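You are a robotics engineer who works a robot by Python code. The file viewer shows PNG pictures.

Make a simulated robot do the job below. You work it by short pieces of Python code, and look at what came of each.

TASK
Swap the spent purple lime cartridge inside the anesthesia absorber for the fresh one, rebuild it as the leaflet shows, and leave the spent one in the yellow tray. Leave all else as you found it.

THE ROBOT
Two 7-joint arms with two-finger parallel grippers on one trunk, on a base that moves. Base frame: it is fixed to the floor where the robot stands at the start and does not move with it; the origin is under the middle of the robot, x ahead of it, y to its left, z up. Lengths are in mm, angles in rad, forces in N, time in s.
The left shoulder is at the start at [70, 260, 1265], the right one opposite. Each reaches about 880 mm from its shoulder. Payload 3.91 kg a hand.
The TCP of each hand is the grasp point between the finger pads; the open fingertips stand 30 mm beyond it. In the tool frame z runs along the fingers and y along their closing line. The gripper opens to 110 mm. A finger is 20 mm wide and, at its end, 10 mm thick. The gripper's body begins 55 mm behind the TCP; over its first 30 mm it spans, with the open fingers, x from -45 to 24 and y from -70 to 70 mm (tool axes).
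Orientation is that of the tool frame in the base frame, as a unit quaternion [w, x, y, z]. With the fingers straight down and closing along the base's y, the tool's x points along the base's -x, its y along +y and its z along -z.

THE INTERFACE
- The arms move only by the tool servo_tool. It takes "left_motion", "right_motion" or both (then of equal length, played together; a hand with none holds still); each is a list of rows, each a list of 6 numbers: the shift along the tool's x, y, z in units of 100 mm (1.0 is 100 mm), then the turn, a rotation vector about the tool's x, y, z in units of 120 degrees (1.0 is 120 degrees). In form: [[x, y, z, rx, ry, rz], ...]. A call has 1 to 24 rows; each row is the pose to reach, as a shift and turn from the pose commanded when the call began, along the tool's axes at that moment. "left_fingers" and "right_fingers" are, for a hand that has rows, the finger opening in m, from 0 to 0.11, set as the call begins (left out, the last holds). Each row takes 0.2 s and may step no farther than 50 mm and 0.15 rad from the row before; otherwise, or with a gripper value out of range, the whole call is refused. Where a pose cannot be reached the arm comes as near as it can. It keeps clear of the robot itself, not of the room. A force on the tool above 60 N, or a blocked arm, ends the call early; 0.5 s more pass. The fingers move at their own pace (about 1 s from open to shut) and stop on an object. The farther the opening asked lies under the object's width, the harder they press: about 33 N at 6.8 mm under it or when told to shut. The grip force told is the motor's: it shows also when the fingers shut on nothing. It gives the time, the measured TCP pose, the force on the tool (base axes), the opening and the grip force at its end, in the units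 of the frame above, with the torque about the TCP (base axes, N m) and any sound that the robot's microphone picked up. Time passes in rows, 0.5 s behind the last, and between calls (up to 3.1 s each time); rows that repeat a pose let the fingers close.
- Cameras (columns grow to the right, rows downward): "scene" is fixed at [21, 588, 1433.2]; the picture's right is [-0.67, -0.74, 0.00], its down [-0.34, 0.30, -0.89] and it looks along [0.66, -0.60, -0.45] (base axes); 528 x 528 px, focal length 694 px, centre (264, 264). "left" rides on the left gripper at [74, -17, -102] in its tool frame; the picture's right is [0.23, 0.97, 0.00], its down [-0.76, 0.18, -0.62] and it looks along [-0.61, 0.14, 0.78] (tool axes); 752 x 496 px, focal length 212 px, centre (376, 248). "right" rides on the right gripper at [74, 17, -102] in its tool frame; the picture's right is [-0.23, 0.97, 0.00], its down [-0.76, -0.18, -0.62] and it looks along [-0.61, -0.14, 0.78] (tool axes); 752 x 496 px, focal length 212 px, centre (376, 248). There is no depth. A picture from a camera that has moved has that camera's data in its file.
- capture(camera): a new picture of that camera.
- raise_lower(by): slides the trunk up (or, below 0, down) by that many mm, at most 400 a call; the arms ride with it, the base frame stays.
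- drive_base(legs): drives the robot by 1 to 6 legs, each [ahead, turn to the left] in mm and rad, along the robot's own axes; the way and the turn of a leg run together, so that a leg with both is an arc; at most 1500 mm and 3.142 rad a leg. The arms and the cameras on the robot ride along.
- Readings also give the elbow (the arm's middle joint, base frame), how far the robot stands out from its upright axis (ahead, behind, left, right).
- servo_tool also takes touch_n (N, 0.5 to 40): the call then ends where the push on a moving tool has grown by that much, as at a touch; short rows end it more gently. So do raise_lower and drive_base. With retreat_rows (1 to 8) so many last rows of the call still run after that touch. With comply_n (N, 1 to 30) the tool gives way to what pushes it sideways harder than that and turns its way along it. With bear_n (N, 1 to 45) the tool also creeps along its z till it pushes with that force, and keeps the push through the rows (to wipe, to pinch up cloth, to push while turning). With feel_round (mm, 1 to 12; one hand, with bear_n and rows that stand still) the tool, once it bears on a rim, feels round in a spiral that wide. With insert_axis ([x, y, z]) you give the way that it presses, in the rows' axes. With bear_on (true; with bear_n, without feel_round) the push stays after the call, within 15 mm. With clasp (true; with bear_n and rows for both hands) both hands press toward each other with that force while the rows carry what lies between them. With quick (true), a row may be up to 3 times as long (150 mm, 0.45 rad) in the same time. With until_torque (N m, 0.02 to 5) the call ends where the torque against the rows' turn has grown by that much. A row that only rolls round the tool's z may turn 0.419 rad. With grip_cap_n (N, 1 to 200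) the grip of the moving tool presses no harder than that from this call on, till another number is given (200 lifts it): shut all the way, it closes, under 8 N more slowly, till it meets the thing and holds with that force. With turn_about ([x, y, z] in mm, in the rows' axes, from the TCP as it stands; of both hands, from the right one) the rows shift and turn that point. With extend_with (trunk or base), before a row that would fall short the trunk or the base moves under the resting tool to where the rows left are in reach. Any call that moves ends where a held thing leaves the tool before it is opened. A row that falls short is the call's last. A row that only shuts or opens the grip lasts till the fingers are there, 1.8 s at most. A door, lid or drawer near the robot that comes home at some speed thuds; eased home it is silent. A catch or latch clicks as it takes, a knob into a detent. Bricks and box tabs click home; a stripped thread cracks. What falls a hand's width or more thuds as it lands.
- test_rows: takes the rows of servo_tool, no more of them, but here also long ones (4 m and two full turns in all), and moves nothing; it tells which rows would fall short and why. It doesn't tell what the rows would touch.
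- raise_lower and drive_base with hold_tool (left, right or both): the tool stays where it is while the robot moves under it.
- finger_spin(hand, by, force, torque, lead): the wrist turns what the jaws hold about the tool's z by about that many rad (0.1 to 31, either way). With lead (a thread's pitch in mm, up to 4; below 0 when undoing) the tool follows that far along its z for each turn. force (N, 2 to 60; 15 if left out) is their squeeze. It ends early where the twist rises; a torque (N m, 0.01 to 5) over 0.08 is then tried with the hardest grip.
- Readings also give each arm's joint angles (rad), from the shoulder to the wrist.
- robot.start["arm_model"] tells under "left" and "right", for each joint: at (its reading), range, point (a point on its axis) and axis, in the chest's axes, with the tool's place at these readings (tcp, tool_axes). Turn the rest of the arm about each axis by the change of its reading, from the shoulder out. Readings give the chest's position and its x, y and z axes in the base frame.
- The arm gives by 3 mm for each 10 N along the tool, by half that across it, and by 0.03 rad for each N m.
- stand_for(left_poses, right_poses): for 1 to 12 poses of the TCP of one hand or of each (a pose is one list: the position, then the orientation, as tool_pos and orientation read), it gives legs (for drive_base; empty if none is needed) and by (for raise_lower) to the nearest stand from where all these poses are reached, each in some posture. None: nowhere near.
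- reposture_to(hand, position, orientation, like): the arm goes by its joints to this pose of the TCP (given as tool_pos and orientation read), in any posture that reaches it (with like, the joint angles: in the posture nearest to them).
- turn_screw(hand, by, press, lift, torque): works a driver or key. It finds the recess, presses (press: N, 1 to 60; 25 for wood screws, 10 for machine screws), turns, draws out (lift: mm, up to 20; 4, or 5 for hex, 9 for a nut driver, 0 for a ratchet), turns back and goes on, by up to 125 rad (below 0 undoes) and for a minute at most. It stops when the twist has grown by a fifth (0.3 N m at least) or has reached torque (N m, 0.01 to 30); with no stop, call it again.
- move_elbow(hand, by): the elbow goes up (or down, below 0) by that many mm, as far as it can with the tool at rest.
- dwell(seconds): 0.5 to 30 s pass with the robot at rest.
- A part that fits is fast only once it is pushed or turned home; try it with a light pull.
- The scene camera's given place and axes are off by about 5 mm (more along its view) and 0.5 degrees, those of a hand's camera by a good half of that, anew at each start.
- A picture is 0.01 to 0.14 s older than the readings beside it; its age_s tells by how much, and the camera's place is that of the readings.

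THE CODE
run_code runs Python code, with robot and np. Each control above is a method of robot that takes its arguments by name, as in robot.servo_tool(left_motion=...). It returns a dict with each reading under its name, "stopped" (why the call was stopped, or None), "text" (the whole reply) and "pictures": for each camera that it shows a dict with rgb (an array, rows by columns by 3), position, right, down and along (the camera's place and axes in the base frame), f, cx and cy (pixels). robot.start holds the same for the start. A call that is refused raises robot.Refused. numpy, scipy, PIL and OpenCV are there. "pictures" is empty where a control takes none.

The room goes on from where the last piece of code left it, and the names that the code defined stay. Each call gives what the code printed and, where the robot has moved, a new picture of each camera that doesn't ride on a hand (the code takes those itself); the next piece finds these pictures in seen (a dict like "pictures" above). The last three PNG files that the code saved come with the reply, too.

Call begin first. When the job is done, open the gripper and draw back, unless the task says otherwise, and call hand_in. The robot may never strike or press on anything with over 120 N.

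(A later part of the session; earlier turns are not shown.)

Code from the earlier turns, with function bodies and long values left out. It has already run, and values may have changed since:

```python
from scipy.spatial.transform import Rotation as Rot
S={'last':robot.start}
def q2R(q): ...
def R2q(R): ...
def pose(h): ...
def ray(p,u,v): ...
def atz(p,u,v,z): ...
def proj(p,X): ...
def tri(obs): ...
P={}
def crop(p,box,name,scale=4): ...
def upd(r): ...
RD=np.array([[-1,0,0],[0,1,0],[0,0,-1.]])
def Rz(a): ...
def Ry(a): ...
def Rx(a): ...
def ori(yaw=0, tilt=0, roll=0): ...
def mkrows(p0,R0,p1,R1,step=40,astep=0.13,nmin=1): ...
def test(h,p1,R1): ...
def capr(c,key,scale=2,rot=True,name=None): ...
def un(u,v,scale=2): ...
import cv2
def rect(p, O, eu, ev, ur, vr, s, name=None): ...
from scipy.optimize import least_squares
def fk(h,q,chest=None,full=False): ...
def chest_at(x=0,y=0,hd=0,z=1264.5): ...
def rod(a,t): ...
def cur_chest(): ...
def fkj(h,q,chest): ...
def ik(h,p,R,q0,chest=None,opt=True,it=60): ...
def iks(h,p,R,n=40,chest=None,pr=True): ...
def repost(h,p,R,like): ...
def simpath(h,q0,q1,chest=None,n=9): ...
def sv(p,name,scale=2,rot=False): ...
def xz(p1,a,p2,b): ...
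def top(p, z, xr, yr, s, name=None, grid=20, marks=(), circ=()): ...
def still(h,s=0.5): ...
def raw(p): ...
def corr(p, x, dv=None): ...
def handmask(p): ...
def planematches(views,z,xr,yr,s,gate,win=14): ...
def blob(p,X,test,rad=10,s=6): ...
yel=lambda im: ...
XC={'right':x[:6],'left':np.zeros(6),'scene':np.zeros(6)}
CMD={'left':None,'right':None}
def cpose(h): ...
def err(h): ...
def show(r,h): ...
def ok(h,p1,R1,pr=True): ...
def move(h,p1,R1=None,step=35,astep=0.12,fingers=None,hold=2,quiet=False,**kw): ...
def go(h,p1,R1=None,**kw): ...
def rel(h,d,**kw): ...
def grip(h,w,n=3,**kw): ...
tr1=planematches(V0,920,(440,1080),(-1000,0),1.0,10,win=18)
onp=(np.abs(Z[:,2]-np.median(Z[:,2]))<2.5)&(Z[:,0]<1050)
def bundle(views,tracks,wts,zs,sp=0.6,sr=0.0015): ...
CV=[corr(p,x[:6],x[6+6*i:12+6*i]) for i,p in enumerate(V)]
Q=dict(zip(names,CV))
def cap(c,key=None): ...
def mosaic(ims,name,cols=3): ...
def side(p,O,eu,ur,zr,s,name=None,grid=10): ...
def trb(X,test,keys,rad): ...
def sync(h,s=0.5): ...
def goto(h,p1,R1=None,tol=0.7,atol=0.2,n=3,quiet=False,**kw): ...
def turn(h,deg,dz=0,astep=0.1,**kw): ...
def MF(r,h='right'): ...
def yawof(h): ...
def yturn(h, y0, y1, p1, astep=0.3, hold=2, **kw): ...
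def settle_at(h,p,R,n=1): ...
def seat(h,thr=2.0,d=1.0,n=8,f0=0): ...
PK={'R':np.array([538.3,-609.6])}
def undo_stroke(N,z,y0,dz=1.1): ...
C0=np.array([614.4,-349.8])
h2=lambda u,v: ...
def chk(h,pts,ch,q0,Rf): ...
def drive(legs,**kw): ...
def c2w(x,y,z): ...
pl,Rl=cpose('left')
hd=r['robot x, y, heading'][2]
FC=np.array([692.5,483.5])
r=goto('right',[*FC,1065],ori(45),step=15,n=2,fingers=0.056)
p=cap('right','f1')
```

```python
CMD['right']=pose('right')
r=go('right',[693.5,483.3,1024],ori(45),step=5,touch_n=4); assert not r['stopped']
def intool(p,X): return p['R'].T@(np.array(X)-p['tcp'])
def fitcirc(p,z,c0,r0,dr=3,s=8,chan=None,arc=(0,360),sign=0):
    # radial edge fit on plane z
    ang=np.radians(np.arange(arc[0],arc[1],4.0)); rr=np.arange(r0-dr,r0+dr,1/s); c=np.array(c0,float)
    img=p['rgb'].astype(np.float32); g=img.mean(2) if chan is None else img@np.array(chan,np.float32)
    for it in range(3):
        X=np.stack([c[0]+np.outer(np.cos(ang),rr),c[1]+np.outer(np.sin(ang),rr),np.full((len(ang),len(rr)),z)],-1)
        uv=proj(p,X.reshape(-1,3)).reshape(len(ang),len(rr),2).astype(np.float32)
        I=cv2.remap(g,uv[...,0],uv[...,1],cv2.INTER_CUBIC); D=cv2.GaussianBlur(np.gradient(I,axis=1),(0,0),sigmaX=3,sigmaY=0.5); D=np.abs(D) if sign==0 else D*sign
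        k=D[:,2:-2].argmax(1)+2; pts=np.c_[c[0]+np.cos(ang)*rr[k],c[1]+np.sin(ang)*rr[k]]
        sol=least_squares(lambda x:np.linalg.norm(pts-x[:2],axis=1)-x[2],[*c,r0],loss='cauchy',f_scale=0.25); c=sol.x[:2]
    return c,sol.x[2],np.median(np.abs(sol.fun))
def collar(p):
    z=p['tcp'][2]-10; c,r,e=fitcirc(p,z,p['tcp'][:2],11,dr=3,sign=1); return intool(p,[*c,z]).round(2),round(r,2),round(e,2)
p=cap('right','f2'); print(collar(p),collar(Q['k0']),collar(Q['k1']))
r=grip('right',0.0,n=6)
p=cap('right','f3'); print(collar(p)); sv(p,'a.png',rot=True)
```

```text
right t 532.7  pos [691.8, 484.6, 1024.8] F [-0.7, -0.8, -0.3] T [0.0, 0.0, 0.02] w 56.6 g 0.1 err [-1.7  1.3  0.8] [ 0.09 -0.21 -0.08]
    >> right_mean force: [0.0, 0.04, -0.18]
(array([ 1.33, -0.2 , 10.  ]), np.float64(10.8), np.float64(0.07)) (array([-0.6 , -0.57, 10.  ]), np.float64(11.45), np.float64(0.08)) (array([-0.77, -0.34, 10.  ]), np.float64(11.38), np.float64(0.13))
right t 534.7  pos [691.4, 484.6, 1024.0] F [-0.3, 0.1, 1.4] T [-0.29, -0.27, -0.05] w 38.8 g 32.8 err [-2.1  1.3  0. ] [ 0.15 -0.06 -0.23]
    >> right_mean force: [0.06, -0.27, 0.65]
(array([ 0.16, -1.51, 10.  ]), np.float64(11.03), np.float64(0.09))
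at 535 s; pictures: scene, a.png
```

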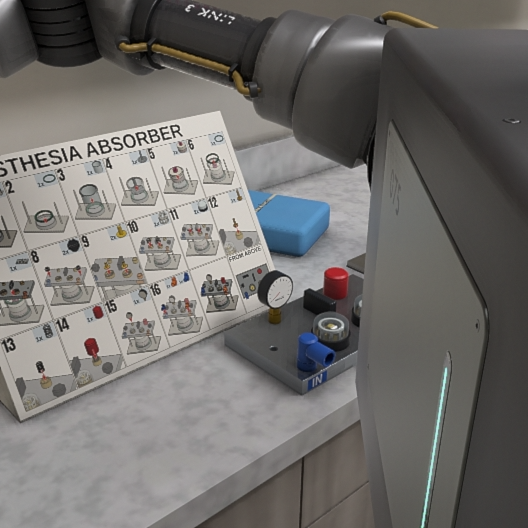

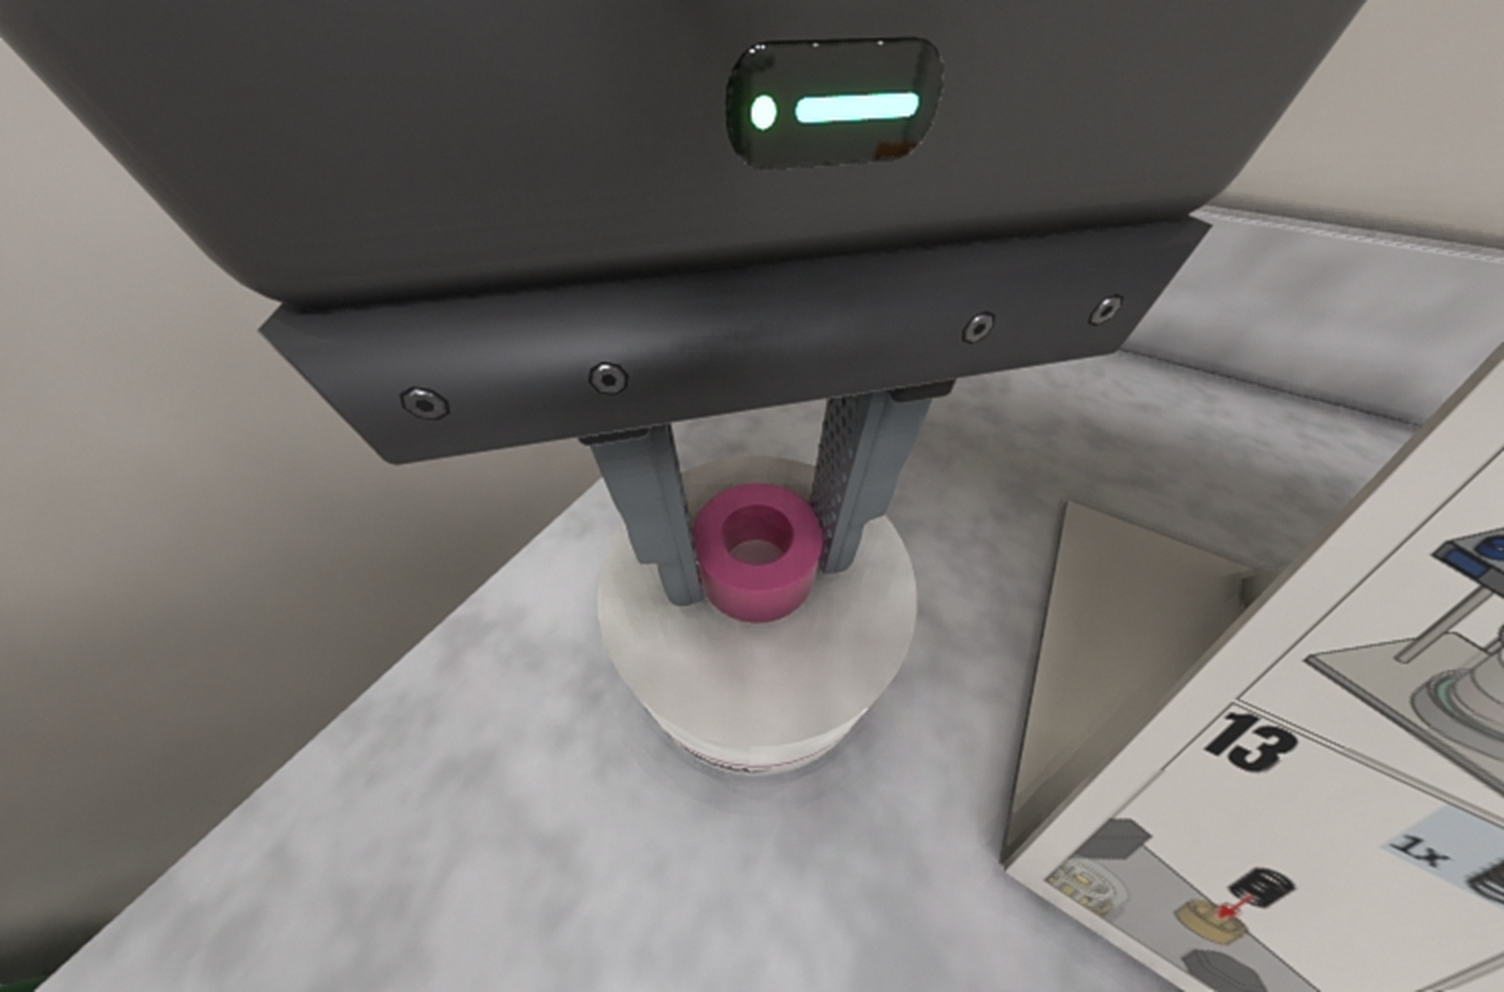

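```python
r=rel('right',[0,0,8],step=2,hold=3)
r=rel('right',[0,0,32],step=8,hold=3)
p=cap('right','f4'); print(collar(p),collar(Q['k4']))
def toolview(p):
    q=dict(p); R=p['R']; t=p['tcp']; M=RD@R.T
    q.update(position=M@(p['position']-t),right=M@p['right'],down=M@p['down'],along=M@p['along'],tcp=np.zeros(3),R=RD); return q
mosaic([top(toolview(Q[k]),-34,(-75,75),(-75,75),4,grid=20,circ=[(0,0,54.5)]) for k in ('m3','f4')]+[top(toolview(Q[k]),-10,(-30,30),(-30,30),10,grid=10,circ=[(0,0,20),(0,0,11)]) for k in ('m3','f4')],'a.png',2)
```

```text
right t 536.8  pos [693.7, 485.2, 1032.2] F [-0.1, 0.0, -6.7] T [0.02, -0.02, -0.02] w 38.8 g 32.9 err [0.2 1.9 0.2] [ 0.    0.   -0.08]
    >> right_mean force: [-0.09, 0.23, -6.51]
right t 538.5  pos [691.9, 483.2, 1064.2] F [-0.6, 0.2, -6.2] T [0.01, 0.0, 0.0] w 38.8 g 33.4 err [-1.6 -0.1  0.2] [-0.11 -0.04 -0.08]
    >> right_mean force: [0.0, 0.01, -6.2]
(array([ 0.93,  0.49, 10.  ]), np.float64(10.84), np.float64(0.04)) (array([-0.95, -1.03, 10.  ]), np.float64(11.13), np.float64(0.12))
at 539 s; pictures: scene, a.png
```

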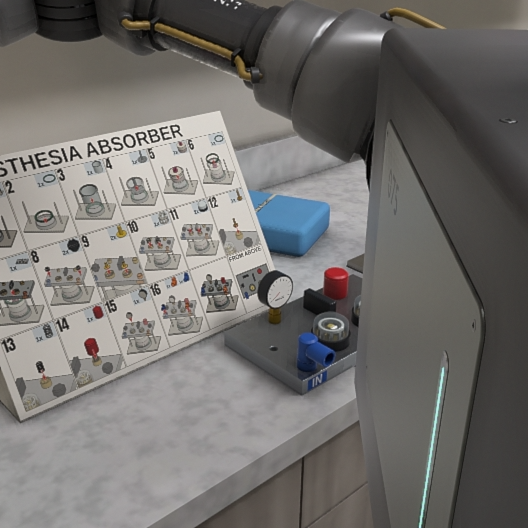

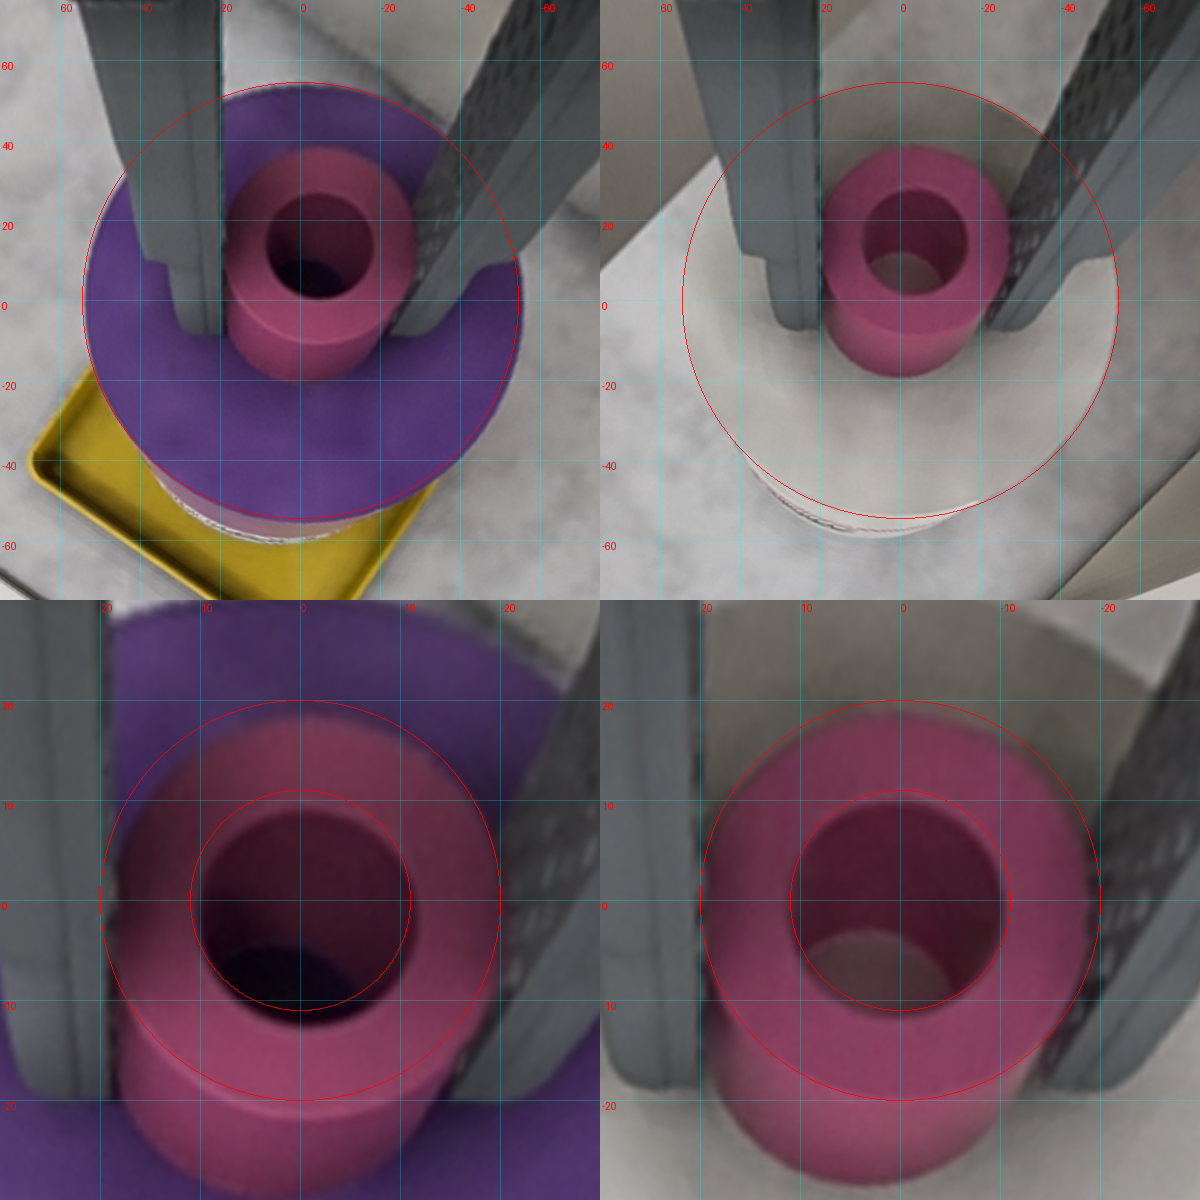

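```python
r=go('right',[560,460,1085],ori(55),step=20)
r=upd(robot.raise_lower(by=50)); CMD['left']=CMD['right']=None
r=go('right',c2w(445,-200,1245),ori(75),step=20); print(r['right_elbow'],r['right_joint angles'])
bx,by,hd=S['last']['robot x, y, heading']
r=drive([[0,(np.pi/2-hd)*0.99]])
bx,by,hd=S['last']['robot x, y, heading']
r=drive([[-(by+10),0]])
bx,by,hd=S['last']['robot x, y, heading']
r=drive([[0,-hd*0.975]])
still('right',1.5); print(S['last']['robot x, y, heading'],S['last']['chest position'],pose('right')[0],yawof('right'))
```

```text
right t 540.6  pos [559.2, 458.1, 1084.8] F [-0.9, -0.1, -7.3] T [0.02, 0.01, -0.02] w 38.8 g 33.0 err [-0.8 -1.9 -0.2] [0.3  0.16 0.03]
    >> right_mean force: [-0.31, -0.07, -6.57]
right t 544.3  pos [534.7, 444.2, 1244.4] F [0.2, -0.8, -6.5] T [-0.01, 0.01, -0.02] w 38.8 g 33.0 err [-0.9  1.6 -0.6] [-0.16  0.02  0.05]
    >> right_mean force: [0.19, -0.02, -5.91]
[622.7, 217.2, 1552.6] [2.246, 0.508, -1.939, 2.101, -1.258, 0.494, 2.623]
base [78.7, 260.2, 1.558] stop None out [495.0, 284.0, 433.0, 491.0]
right t 547.1  pos [287.0, 706.2, 1243.8] F [-0.4, -0.1, -6.4] T [0.01, -0.02, 0.02] w 38.8 g 33.0 
base [79.9, -1.4, 1.557] stop None out [495.0, 284.0, 433.0, 492.0]
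right t 549.7  pos [282.9, 439.1, 1243.7] F [0.8, -0.1, -6.8] T [-0.01, -0.02, 0.0] w 38.8 g 33.3 
base [75.0, -0.4, 0.05] stop None out [495.0, 284.0, 434.0, 491.0]
right t 553.9  pos [531.4, -181.2, 1245.2] F [-0.7, -0.2, -6.5] T [0.01, -0.01, 0.02] w 38.8 g 32.7 
[75.0, -0.4, 0.05] [77.0, -3.7, 1344.9] [ 531.4 -180.9 1244.9] 32.15791526141743
at 556 s; pictures: scene
```

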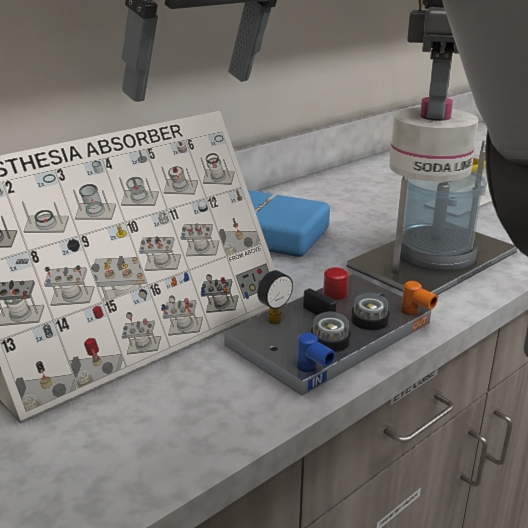

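```python
r=drive([[0,-0.06]]); still('right',1.5)
# nominal camera in tool frame
ts=[];Cs=[]
for k,p in P.items():
    if p.get('cam')=='right' and p.get('R') is not None:
        rw=raw(p); ts.append(p['R'].T@(rw['position']-p['tcp'])); Cs.append(p['R'].T@np.c_[rw['right'],rw['down'],rw['along']])
ts=np.array(ts); print(np.median(ts,0),ts.std(0))
Cn=Rot.from_matrix(np.array(Cs)).mean().as_matrix(); tn=np.median(ts,0); print(Cn.T)
tc=tn+Cn@XC['right'][:3]; Cc=Cn@Rot.from_rotvec(XC['right'][3:]).as_matrix()
def withpose(p,t,R):
    q=dict(p); C=R@Cc; q.update(position=t+R@tc,right=C[:,0],down=C[:,1],along=C[:,2],tcp=np.array(t),R=R); return q
def toolview(p): return withpose(p,np.zeros(3),RD)
ZC=920.2; W_=18
def patch(p,X,half,z=ZC):
    return cv2.GaussianBlur(cv2.cvtColor(rect(p,[X[0],X[1],z],[0,-1,0],[1,0,0],(-half,half+0.5),(-half-0.5,half),1.0),cv2.COLOR_RGB2GRAY).astype(np.float32),(0,0),1.0)
def hp(a): return a-cv2.GaussianBlur(a,(0,0),9)
REF=[]
for ob,o in zip(tr1,onp):
    if not o: continue
    Xs=[atz(CV[i],u,v,ZC) for i,u,v in ob]; X=np.median(Xs,0)
    if X[0]<470: continue
    T=np.mean([patch(CV[i],Xi,W_) for (i,u,v),Xi in zip(ob,Xs)],0); REF.append((X,T))
print(len(REF))
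def localize(p,pr=True,G=7,thr=0.8):
    obs=[]
    for X,T in REF:
        uv=proj(p,X)
        if (X-p['position'])@p['along']<30 or not(12<uv[0]<740 and 12<uv[1]<484): continue
        I=patch(p,X,W_+G); sc=cv2.matchTemplate(hp(I),hp(T),cv2.TM_CCOEFF_NORMED); b,a=np.unravel_index(sc.argmax(),sc.shape)
        if sc[b,a]<thr or min(a,b)==0 or max(a,b)==2*G: continue
        da=0.5*(sc[b,a-1]-sc[b,a+1])/(sc[b,a-1]-2*sc[b,a]+sc[b,a+1]); db=0.5*(sc[b-1,a]-sc[b+1,a])/(sc[b-1,a]-2*sc[b,a]+sc[b+1,a])
        obs.append((X,proj(p,X+[-(b+db-G),-(a+da-G),0])))
    X=np.array([o[0] for o in obs]); U=np.array([o[1] for o in obs]); t0=p['tcp']; R0=p['R']
    if len(obs)<5: print('few',len(obs)); return p
    def mk(x): return withpose(p,t0+x[:3],Rot.from_rotvec(x[3:]).as_matrix()@R0)
    rob=lambda r:np.sign(r)*np.sqrt(2*np.log1p(r*r/2))
    f=lambda x:np.r_[rob(((proj(mk(x),X)-U)/0.3).ravel()),x[:3]/1.2,x[3:]/0.003]
    s=least_squares(f,np.zeros(6),x_scale=[1,1,1,.003,.003,.003]); q=mk(s.x); sd=np.sqrt(np.diag(np.linalg.inv(s.jac.T@s.jac)))
    if pr: print('  loc n',len(obs),'res %.2f'%np.median(np.abs(proj(q,X)-U)),'tcp',q['tcp'].round(2),'sd',sd[:3].round(2),'read',t0,'yaw %.2f'%np.degrees(np.arctan2(-q['R'][1,0],-q['R'][0,0])),'zaxis',(q['R'][:2,2]*1e3).round(1))
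    return q
for k in ('k1','k3','k5','k6','h0','h1','h3','g2','n0','n8'):
    print(k,end=''); Q[k+'L']=localize(Q[k])
r=go('right',[*C0,1240],ori(45),step=20)
r=goto('right',[*C0,1195],ori(45),step=10,n=2)
p=cap('right','i0'); q=localize(p); sv(p,'a.png',rot=True)
```

```text
base [74.8, -3.8, -0.011] stop None out [495.0, 284.0, 428.0, 497.0]
right t 556.7  pos [520.0, -212.5, 1244.1] F [-0.1, -0.4, -6.3] T [0.03, 0.0, 0.01] w 38.8 g 33.1 
[  73.442   16.95  -102.378] [0.775 0.855 1.064]
[[-0.227  0.974  0.   ]
 [-0.762 -0.177 -0.623]
 [-0.607 -0.141  0.782]]
178
k1  loc n 36 res 0.22 tcp [ 615.41 -349.86 1060.12] sd [0.22 0.19 0.17] read [ 615.8 -351.  1060.9] yaw 0.01 zaxis [-3.7 -2.5]
k3  loc n 48 res 0.18 tcp [ 615.13 -349.36 1115.35] sd [0.25 0.18 0.18] read [ 614.5 -350.7 1115.6] yaw 0.01 zaxis [-4.2 -2.3]
k5  loc n 54 res 0.11 tcp [ 615.6  -348.24 1165.85] sd [0.3  0.19 0.2 ] read [ 615.6 -348.2 1165.4] yaw 0.02 zaxis [-3.4 -2.6]
k6  loc n 58 res 0.13 tcp [ 615.59 -349.2  1190.89] sd [0.31 0.21 0.21] read [ 614.8 -350.3 1191.2] yaw 0.01 zaxis [-3.8 -2.4]
h0  loc n 26 res 0.10 tcp [ 622.88 -350.57 1170.07] sd [0.4  0.45 0.19] read [ 622.3 -348.7 1169.9] yaw 179.79 zaxis [0.6 4.5]
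h1  loc n 18 res 0.09 tcp [ 621.79 -349.88 1123.95] sd [0.36 0.52 0.2 ] read [ 622.  -349.5 1125.2] yaw -179.96 zaxis [1.4 1.6]
h3  loc n 21 res 0.07 tcp [ 622.05 -350.8  1168.87] sd [0.44 0.57 0.23] read [ 622.7 -350.6 1169.5] yaw 179.79 zaxis [1.8 5.3]
g2  loc n 48 res 0.13 tcp [ 615.12 -348.23 1091.97] sd [0.24 0.17 0.18] read [ 615.3 -348.6 1093.5] yaw 0.02 zaxis [-8.1 -4.5]
n0  loc n 75 res 0.10 tcp [ 615.43 -457.51 1165.77] sd [0.3  0.2  0.33] read [ 615.3 -458.6 1165.3] yaw -0.18 zaxis [-0.   2.2]
n8  loc n 27 res 0.16 tcp [ 613.93 -240.75 1165.36] sd [0.32 0.31 0.22] read [ 613.4 -241.7 1165.2] yaw 0.19 zaxis [-3.3  1.4]
right t 561.2  pos [615.5, -352.4, 1240.1] F [-0.7, 0.4, -7.2] T [0.0, -0.03, 0.02] w 38.8 g 32.8 err [ 1.1 -2.6  0.1] [-0.17 -0.19 -0.23]
    >> right_mean force: [0.43, -0.31, -6.65]
right t 564.8  pos [613.4, -349.8, 1195.0] F [-0.1, -0.2, -6.2] T [0.01, 0.01, 0.0] w 38.8 g 32.9 err [-1.  0.  0.] [0.21 0.09 0.03]
    >> right_mean force: [-0.18, 0.13, -6.62]
  loc n 55 res 0.10 tcp [ 613.71 -349.22 1195.54] sd [0.43 0.42 0.58] read [ 613.4 -349.8 1195. ] yaw 44.99 zaxis [-3.1  1.8]
at 565 s; pictures: scene, a.png
```

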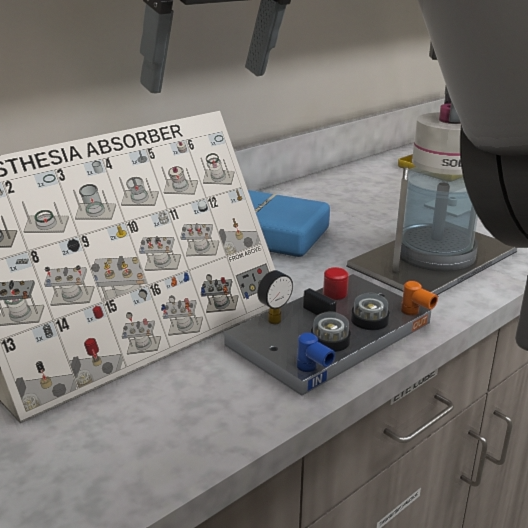

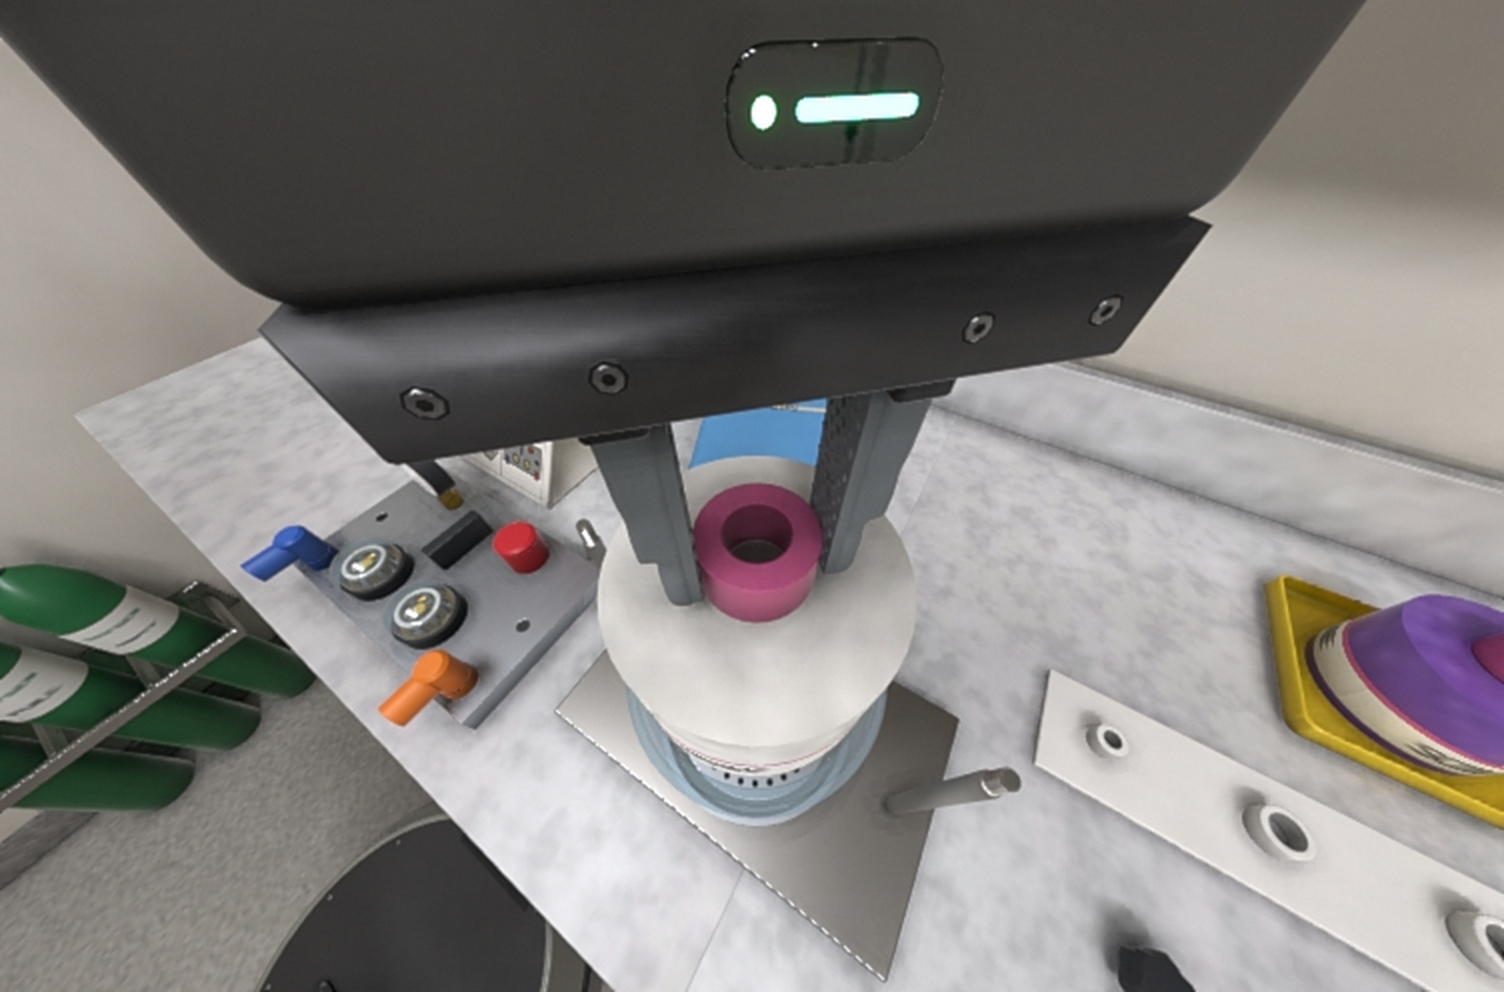

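```python
for k in ('k1','k4','f4','i0'):
    tv=toolview(Q[k]); print(k,fitcirc(tv,-10,[0,0],11,sign=1))
def vis(h='right',key=None,pr=True):
    still(h,0.5); p=cap(h); q=localize(p,pr=pr); CMD[h]=(q['tcp'],q['R'])
    if key: Q[key]=q
    return q
def vgo(p1,R1,tol=0.5,atol=0.15,n=3,**kw):
    p1=np.array(p1,float)
    for i in range(n):
        q=vis()
        e=np.linalg.norm(q['tcp']-p1); a=np.degrees(np.linalg.norm(Rot.from_matrix(q['R']@R1.T).as_rotvec()))
        if (e<tol and a<atol*2) or i==n-1: break
        r=move('right',p1,R1,quiet=True,hold=2,**kw)
        if r['stopped']: break
    return q
CI=np.array([614.9,-349.3])
r=go('right',[*CI,1176],ori(45),step=4,touch_n=3)
q=vgo([*CI,1176],ori(45),tol=0.8)
r=go('right',[*CI,1150],ori(45),step=2,touch_n=3)
p=vis(); sv(p,'a.png',rot=True)
```

```text
k1 (array([ 0.06 , -0.537]), np.float64(11.295296981425853), np.float64(0.08187525770719262))
k4 (array([-0.199, -0.557]), np.float64(10.995520749491066), np.float64(0.12260133679684682))
f4 (array([-0.376, -0.078]), np.float64(10.85523904688432), np.float64(0.02649649140721788))
i0 (array([-0.134,  0.02 ]), np.float64(10.772914208933488), np.float64(0.024596406077377786))
right t 566.4  pos [614.2, -349.8, 1176.7] F [0.4, -0.5, -6.6] T [-0.03, 0.02, -0.01] w 38.8 g 33.1 err [-0.7 -0.5  0.7] [0.21 0.09 0.03]
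    >> right_mean force: [-0.04, -0.28, -6.69]
  loc n 54 res 0.09 tcp [ 614.17 -349.16 1177.34] sd [0.46 0.46 0.58] read [ 614.1 -349.7 1176.8] yaw 45.04 zaxis [-2.7  2.2]
  loc n 54 res 0.10 tcp [ 614.87 -349.   1175.33] sd [0.45 0.45 0.57] read [ 614.8 -349.1 1175.8] yaw 45.04 zaxis [ 2.6 -3.6]
right t 571.3  pos [614.9, -348.9, 1149.3] F [0.5, 0.1, -6.4] T [-0.01, -0.02, -0.01] w 38.8 g 33.0 err [ 0.   0.4 -0.7] [-0.12 -0.3   0.18]
    >> right_mean force: [0.61, 0.01, -6.52]
  loc n 51 res 0.11 tcp [ 614.61 -348.75 1149.36] sd [0.44 0.42 0.57] read [ 614.9 -349.  1149.4] yaw 45.02 zaxis [ 4.  -4.1]
at 572 s; pictures: scene, a.png
```

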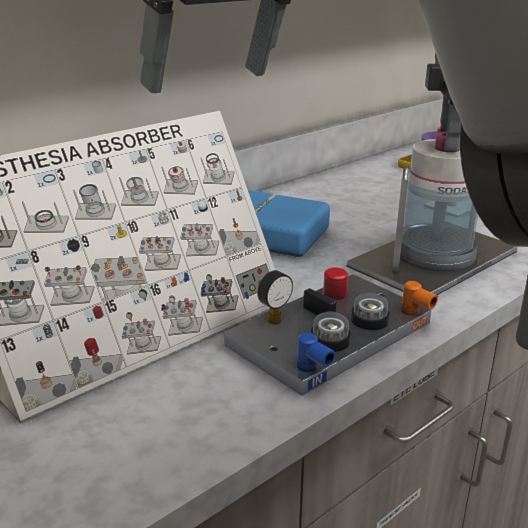

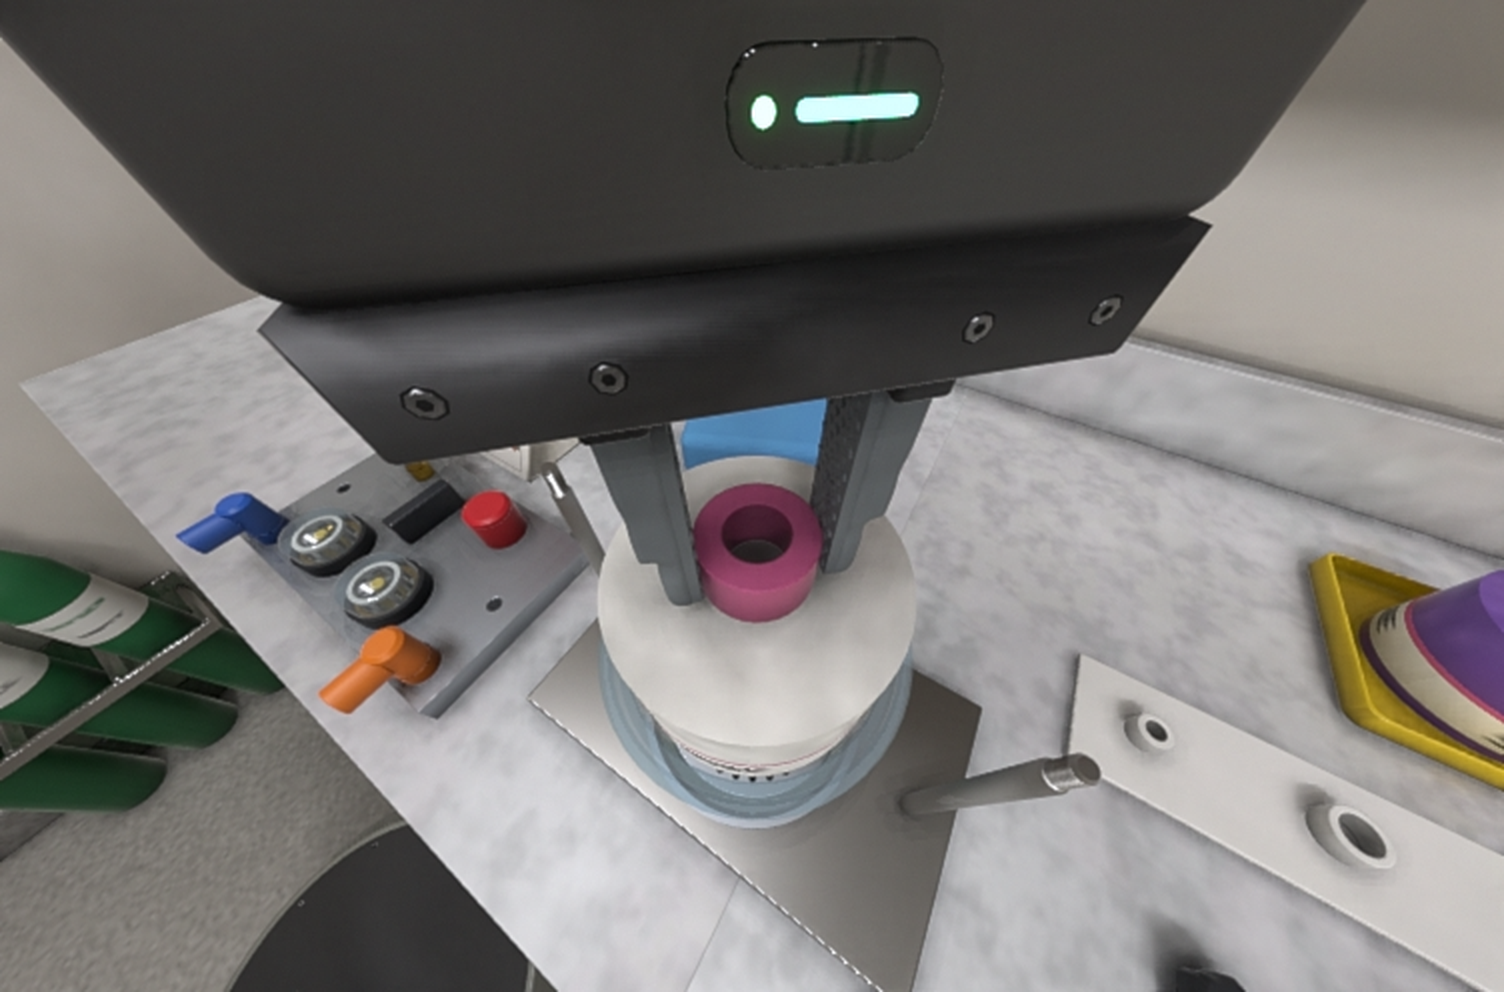

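```python
CI=np.array([614.9,-349.6])
for z in (1120,1090,1068):
    r=go('right',[*CI,z],ori(45),step=4,touch_n=3)
    if r['stopped']: break
    q=vis()
if not r['stopped']:
    r=move('right',[*CI,1054],ori(45),step=1.2,touch_n=3)
    for i in range(6):
        r=rel('right',[0,0,-1.0],hold=3)
        if MF(r)[2]>-0.8: break
q=vis(key='i2'); sv(q,'a.png',rot=True)
```

```text
right t 574.0  pos [614.8, -348.9, 1119.7] F [-0.2, 0.1, -6.0] T [-0.02, 0.01, 0.0] w 38.8 g 33.4 err [-0.1  0.7 -0.3] [0.27 0.24 0.18]
    >> right_mean force: [-0.21, -0.08, -7.03]
  loc n 52 res 0.09 tcp [ 614.63 -349.34 1120.54] sd [0.42 0.38 0.5 ] read [ 614.8 -348.9 1119.9] yaw 45.06 zaxis [-4.5  2.5]
right t 576.7  pos [615.4, -350.5, 1090.0] F [-0.3, -0.9, -6.9] T [0.01, 0.01, 0.01] w 38.8 g 32.9 err [ 0.5 -0.9  0. ] [0.27 0.24 0.18]
    >> right_mean force: [-0.44, -0.35, -6.92]
  loc n 47 res 0.09 tcp [ 614.57 -350.73 1089.95] sd [0.38 0.36 0.49] read [ 615.5 -350.7 1090.1] yaw 45.08 zaxis [-4.2  3.4]
right t 579.2  pos [616.4, -350.0, 1067.4] F [-0.9, 0.1, -6.3] T [0.0, -0.01, 0.03] w 38.8 g 32.7 err [ 1.5 -0.4 -0.6] [-0.21 -0.09  0.13]
    >> right_mean force: [-0.77, -0.03, -6.87]
  loc n 41 res 0.10 tcp [ 615.46 -349.53 1067.21] sd [0.45 0.35 0.54] read [ 616.4 -350.  1067.4] yaw 45.03 zaxis [ 1.9 -3.1]
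right t 581.6 STOP: stopped in row 7 (right hand): the force on the tool changed by as much as was asked; the commanded pose now l pos [615.6, -350.8, 1063.1] F [-0.2, 0.2, -5.3] T [0.02, -0.06, -0.01] w 38.8 g 32.8 
right t 582.9  pos [615.8, -351.0, 1063.0] F [-2.0, 0.0, -5.4] T [0.1, 0.0, 0.01] w 38.8 g 32.9 err [ 0.  -0.1  1. ] [0. 0. 0.]
    >> right_mean force: [-0.96, 0.34, -5.29]
right t 583.8  pos [615.8, -351.1, 1062.9] F [-1.3, -0.6, -2.9] T [0.09, 0.01, 0.07] w 38.8 g 32.8 err [ 0.  -0.2  1.9] [ 0.11  0.04 -0.15]
    >> right_mean force: [-1.37, -0.11, -2.71]
right t 584.7  pos [615.7, -351.0, 1062.9] F [1.3, -2.5, 0.4] T [0.11, 0.03, 0.0] w 38.8 g 33.6 err [-0.1 -0.1  2.9] [ 0.04 -0.11 -0.15]
    >> right_mean force: [1.11, -1.94, 1.12]
  loc n 41 res 0.08 tcp [ 615.22 -349.64 1062.78] sd [0.44 0.33 0.52] read [ 615.7 -351.  1062.9] yaw 45.03 zaxis [3.1 0.7]
at 585 s; pictures: scene, a.png
```

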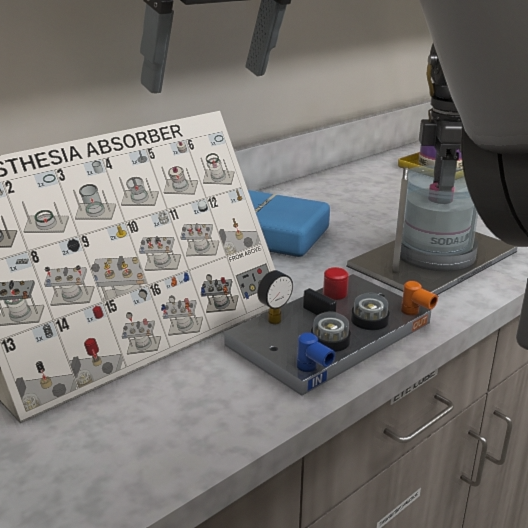

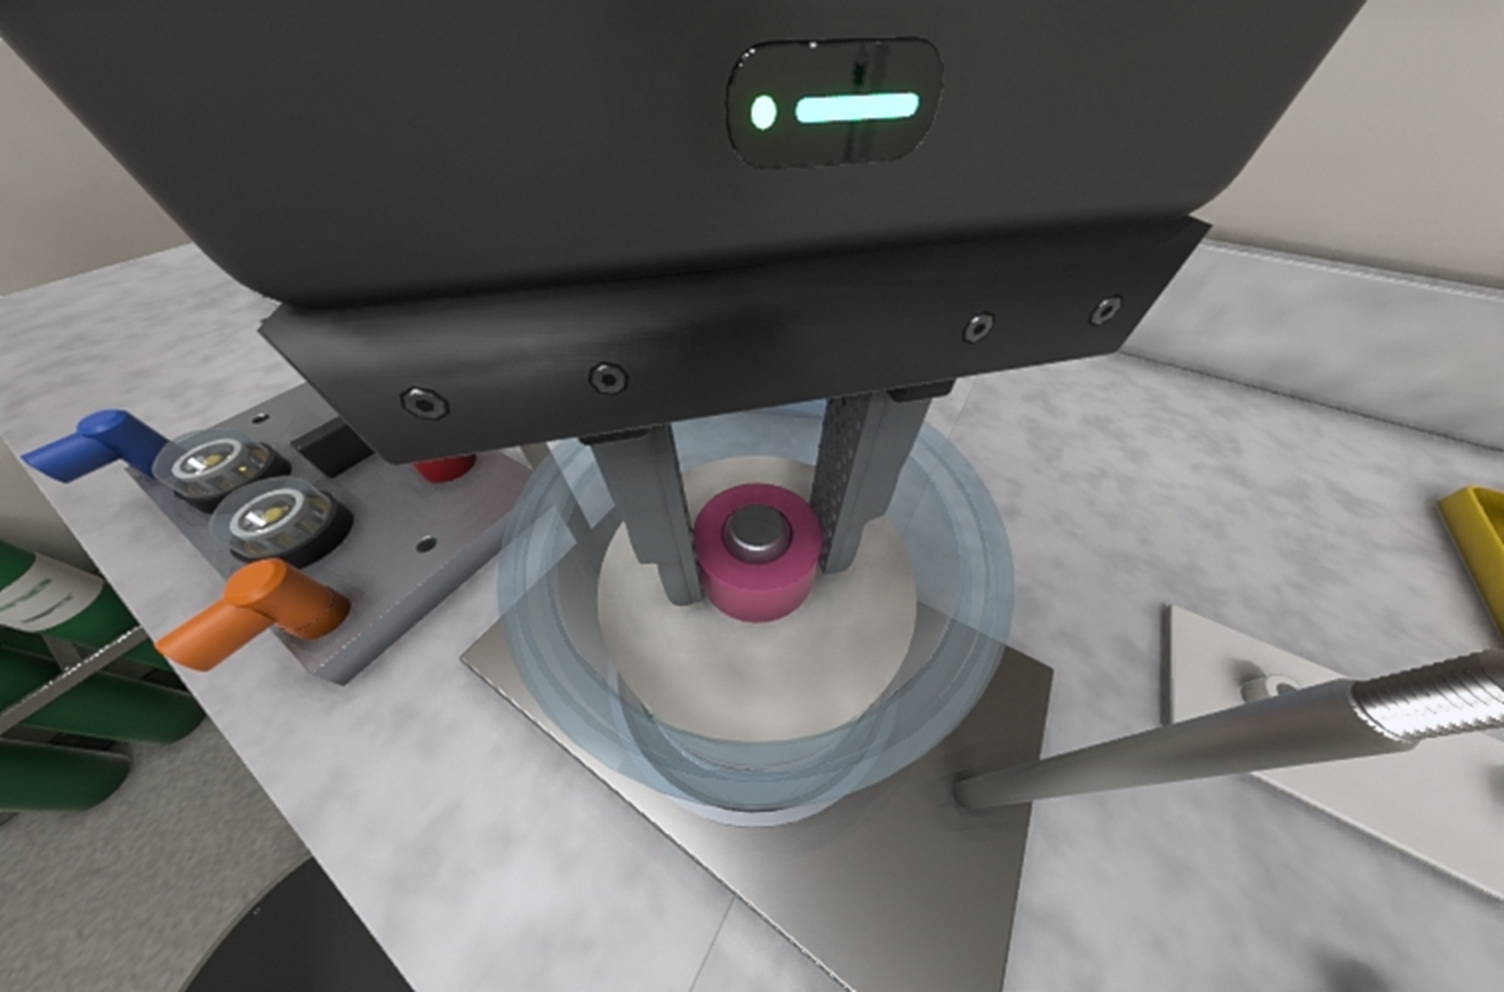

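```python
r=grip('right',0.056,n=4)
r=rel('right',[0,0,30],step=6,touch_n=4)
r=go('right',[*C0,1093],ori(0))
q=vis(key='i3')
def post_collar(q):
    c,r,e=fitcirc(q,1051,C0,20,dr=2.5,chan=[1,-1,0],sign=-1,arc=(-70,70)); c2,r2,e2=fitcirc(q,1027,C0,54.5,dr=3,arc=(-20,20)); return c.round(2),round(r,2)
Q['g1L']=localize(Q['g1'])
mosaic([top(x,1051,(574,654),(-390,-310),7,grid=10) for x in (Q['g1L'],q)],'a.png',2)
r=go('right',[*C0,1170],ori(0),fingers=0.066)
r=go('right',[*PK['G'],1165],ori(0))
r=go('right',[*PK['G'],990],ori(0))
q=vis(key='g7'); print(fitcirc(q,929.5,PK['G'],61,dr=3,chan=[-1,1,0],sign=-1,arc=(90,270)),fitcirc(localize(Q['g6']),929.5,PK['G'],61,dr=3,chan=[-1,1,0],sign=-1,arc=(90,270)))
top(q,929.5,(460,620),(-805,-645),5,'b.png',grid=20,circ=[(*q['tcp'][:2],61),(*q['tcp'][:2],51)]);
```

```text
right t 587.6  pos [615.6, -350.1, 1064.9] F [0.0, -0.4, 0.0] T [0.01, 0.01, -0.01] w 55.5 g 0.0 err [ 0.4 -0.5  2.1] [0.11 0.11 0.  ]
    >> right_mean force: [0.04, -0.34, -0.8]
right t 589.4  pos [613.8, -349.0, 1091.3] F [0.6, 1.2, 0.7] T [0.01, 0.0, 0.01] w 55.5 g 0.1 err [-1.4  0.6 -1.5] [0.11 0.11 0.  ]
    >> right_mean force: [0.18, 0.11, 0.05]
right t 591.3  pos [613.4, -349.2, 1090.9] F [0.2, 0.2, -0.1] T [-0.01, 0.03, -0.02] w 55.5 g 0.1 err [-1.   0.6 -2.1] [-0.11 -0.11 -0.46]
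    >> right_mean force: [-0.1, 0.1, 0.41]
  loc n 39 res 0.19 tcp [ 614.41 -348.02 1090.63] sd [0.27 0.21 0.23] read [ 613.4 -349.2 1091. ] yaw -0.24 zaxis [ 0.6 -0.9]
  loc n 52 res 0.16 tcp [ 614.53 -347.99 1091.27] sd [0.23 0.18 0.17] read [ 614.2 -348.1 1092.4] yaw 0.05 zaxis [-7.7 -4. ]
right t 593.1  pos [614.2, -351.8, 1171.1] F [0.1, 0.6, -0.5] T [0.02, -0.01, 0.02] w 66.5 g 0.1 err [-0.2 -2.   1.1] [ 0.11 -0.11  0.23]
    >> right_mean force: [-0.36, -0.23, 0.33]
right t 596.8  pos [541.4, -725.7, 1164.8] F [-0.5, -0.4, 0.4] T [-0.01, -0.03, 0.0] w 66.5 g 0.1 err [ 2.1 -0.7 -0.2] [ 0.11 -0.11  0.23]
    >> right_mean force: [0.07, -0.42, -0.08]
right t 598.6  pos [539.5, -724.9, 991.1] F [-0.3, -0.7, -0.8] T [0.0, 0.0, 0.03] w 66.5 g 0.1 err [0.2 0.1 1.1] [ 0.11 -0.23  0.23]
    >> right_mean force: [0.4, 0.07, -0.31]
  loc n 19 res 0.14 tcp [ 539.07 -724.08  989.83] sd [0.12 0.21 0.1 ] read [ 539.8 -725.   991. ] yaw 0.17 zaxis [3.3 0.1]
  loc n 20 res 0.19 tcp [ 539.97 -724.51  987.91] sd [0.11 0.21 0.1 ] read [ 542.  -723.9  989.6] yaw -0.04 zaxis [-5.5 -6.1]
(array([ 538.485, -724.147]), np.float64(60.075946201134656), np.float64(0.08790652579959612)) (array([ 538.507, -724.057]), np.float64(60.110284769866176), np.float64(0.10175429739889097))
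at 599 s; pictures: scene, a.png, b.png
```

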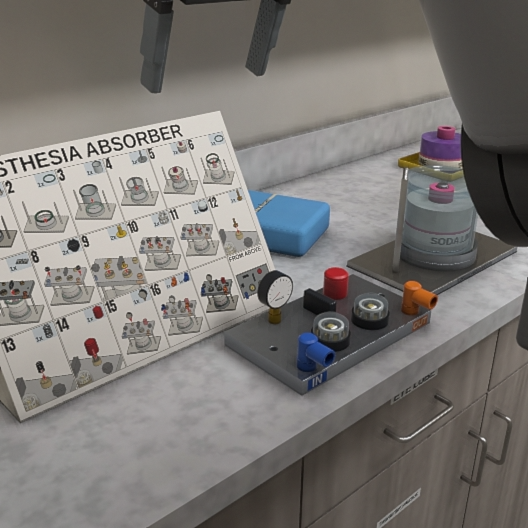

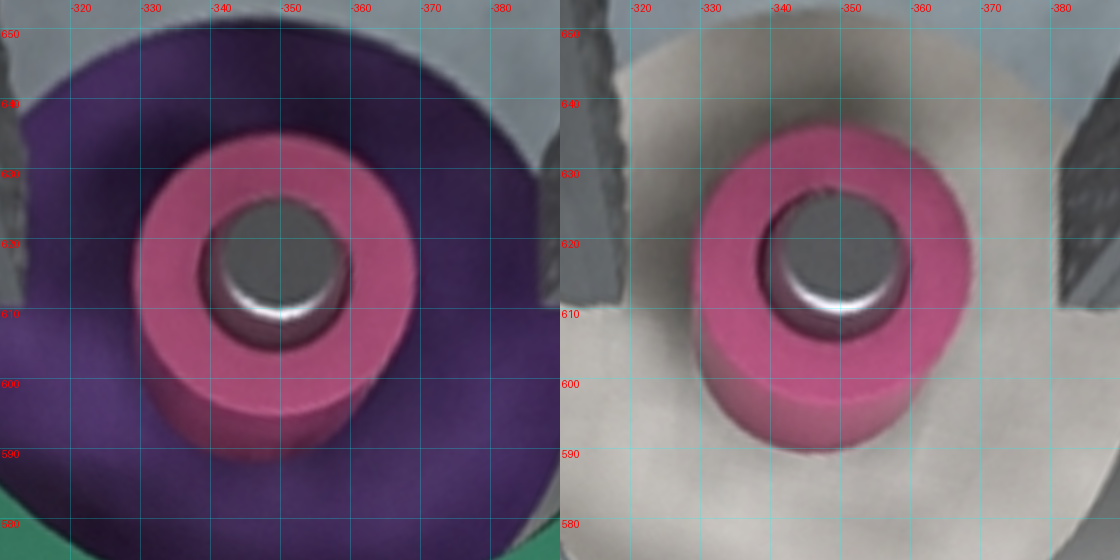

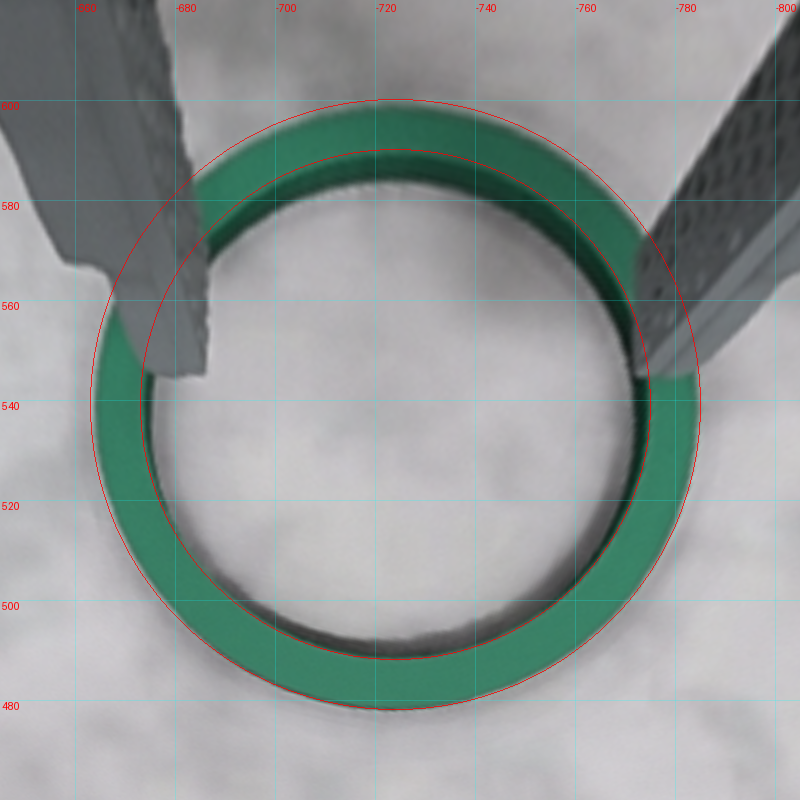

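```python
GC=[538.9,-724.1]
r=go('right',[*GC,960],ori(0),step=5,touch_n=3); assert not r['stopped']
q=vis()
r=move('right',[*GC,947],ori(0),step=1.0,touch_n=2.5)
q=vis(); 
r=move('right',[*GC,q['tcp'][2]+0.6],ori(0))
r=grip('right',0.076,n=3)
r=grip('right',0.086,n=4)
r=rel('right',[0,0,20],step=3)
p=cap('right','g8'); sv(p,'a.png',rot=True)
for k in ('g2','g3','g4','g8'):
    print(k,fitcirc(toolview(Q[k]),-21,[0,0],60.5,dr=3,chan=[-1,1,0],sign=-1,arc=(100,260)),fitcirc(toolview(Q[k]),-21,[0,0],60.5,dr=3,chan=[-1,1,0],sign=-1,arc=(-30,260)))
```

```text
right t 601.1  pos [538.8, -726.1, 961.6] F [0.2, -0.4, -0.6] T [0.01, -0.01, 0.0] w 66.5 g 0.2 err [-0.1 -2.   1.6] [-0.   -0.11  0.23]
    >> right_mean force: [-0.08, 0.18, -0.12]
  loc n 13 res 0.16 tcp [ 539.05 -725.87  959.53] sd [0.1  0.25 0.08] read [ 539.  -726.2  961.4] yaw 0.22 zaxis [ 4. -0.]
right t 604.7 STOP: stopped in row 13 (right hand): the force on the tool changed by as much as was asked; the commanded pose now  pos [540.6, -724.4, 950.0] F [0.3, 0.5, 0.9] T [-0.02, -0.03, 0.04] w 66.5 g 0.0 
  loc n 11 res 0.09 tcp [ 539.3  -725.05  948.96] sd [0.09 0.28 0.19] read [ 540.6 -724.3  950. ] yaw -0.19 zaxis [-4.1  0.8]
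right t 605.9  pos [540.6, -724.3, 950.6] F [0.1, -0.3, 0.1] T [0.0, 0.0, -0.05] w 66.5 g 0.1 err [ 1.7 -0.2  1. ] [ 0.11  0.23 -0.11]
    >> right_mean force: [-0.11, -0.24, 0.05]
right t 607.1  pos [540.7, -724.4, 950.2] F [0.2, 0.6, -0.5] T [0.02, -0.01, 0.0] w 76.6 g 0.1 err [ 1.8 -0.3  0.6] [ 0.11  0.23 -0.11]
    >> right_mean force: [-0.06, -0.05, 0.08]
right t 613.1  pos [539.6, -723.2, 950.5] F [-0.6, 0.4, -0.4] T [0.0, 0.0, -0.01] w 81.7 g 0.0 err [0.7 0.9 0.9] [ 0.23  0.23 -0.11]
    >> right_mean force: [0.06, 0.09, -0.33]
right t 615.0  pos [540.6, -723.4, 970.2] F [0.0, -0.4, -0.2] T [-0.02, -0.01, 0.01] w 81.7 g 0.1 err [1.7 0.7 0.6] [ 0.11  0.23 -0.11]
    >> right_mean force: [0.02, -0.05, -0.38]
g2 (array([-0.575, -0.141]), np.float64(60.54415048223085), np.float64(0.06313901191974836)) (array([-0.426, -0.131]), np.float64(60.65609625857665), np.float64(0.13704746107768528))
g3 (array([-0.613, -0.097]), np.float64(60.51346910357698), np.float64(0.11467779580429038)) (array([-0.569, -0.035]), np.float64(60.56081732602037), np.float64(0.18012419846577643))
g4 (array([-0.758, -0.069]), np.float64(60.312663114288355), np.float64(0.06924843582294571)) (array([-0.394, -0.037]), np.float64(60.53090615930908), np.float64(0.16150452254701975))
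g8 (array([ 0.113, -0.165]), np.float64(60.498274994650004), np.float64(0.1161635788522446)) (array([ 0.152, -0.148]), np.float64(60.525592491564716), np.float64(0.14840442883385663))
at 615 s; pictures: scene, a.png
```

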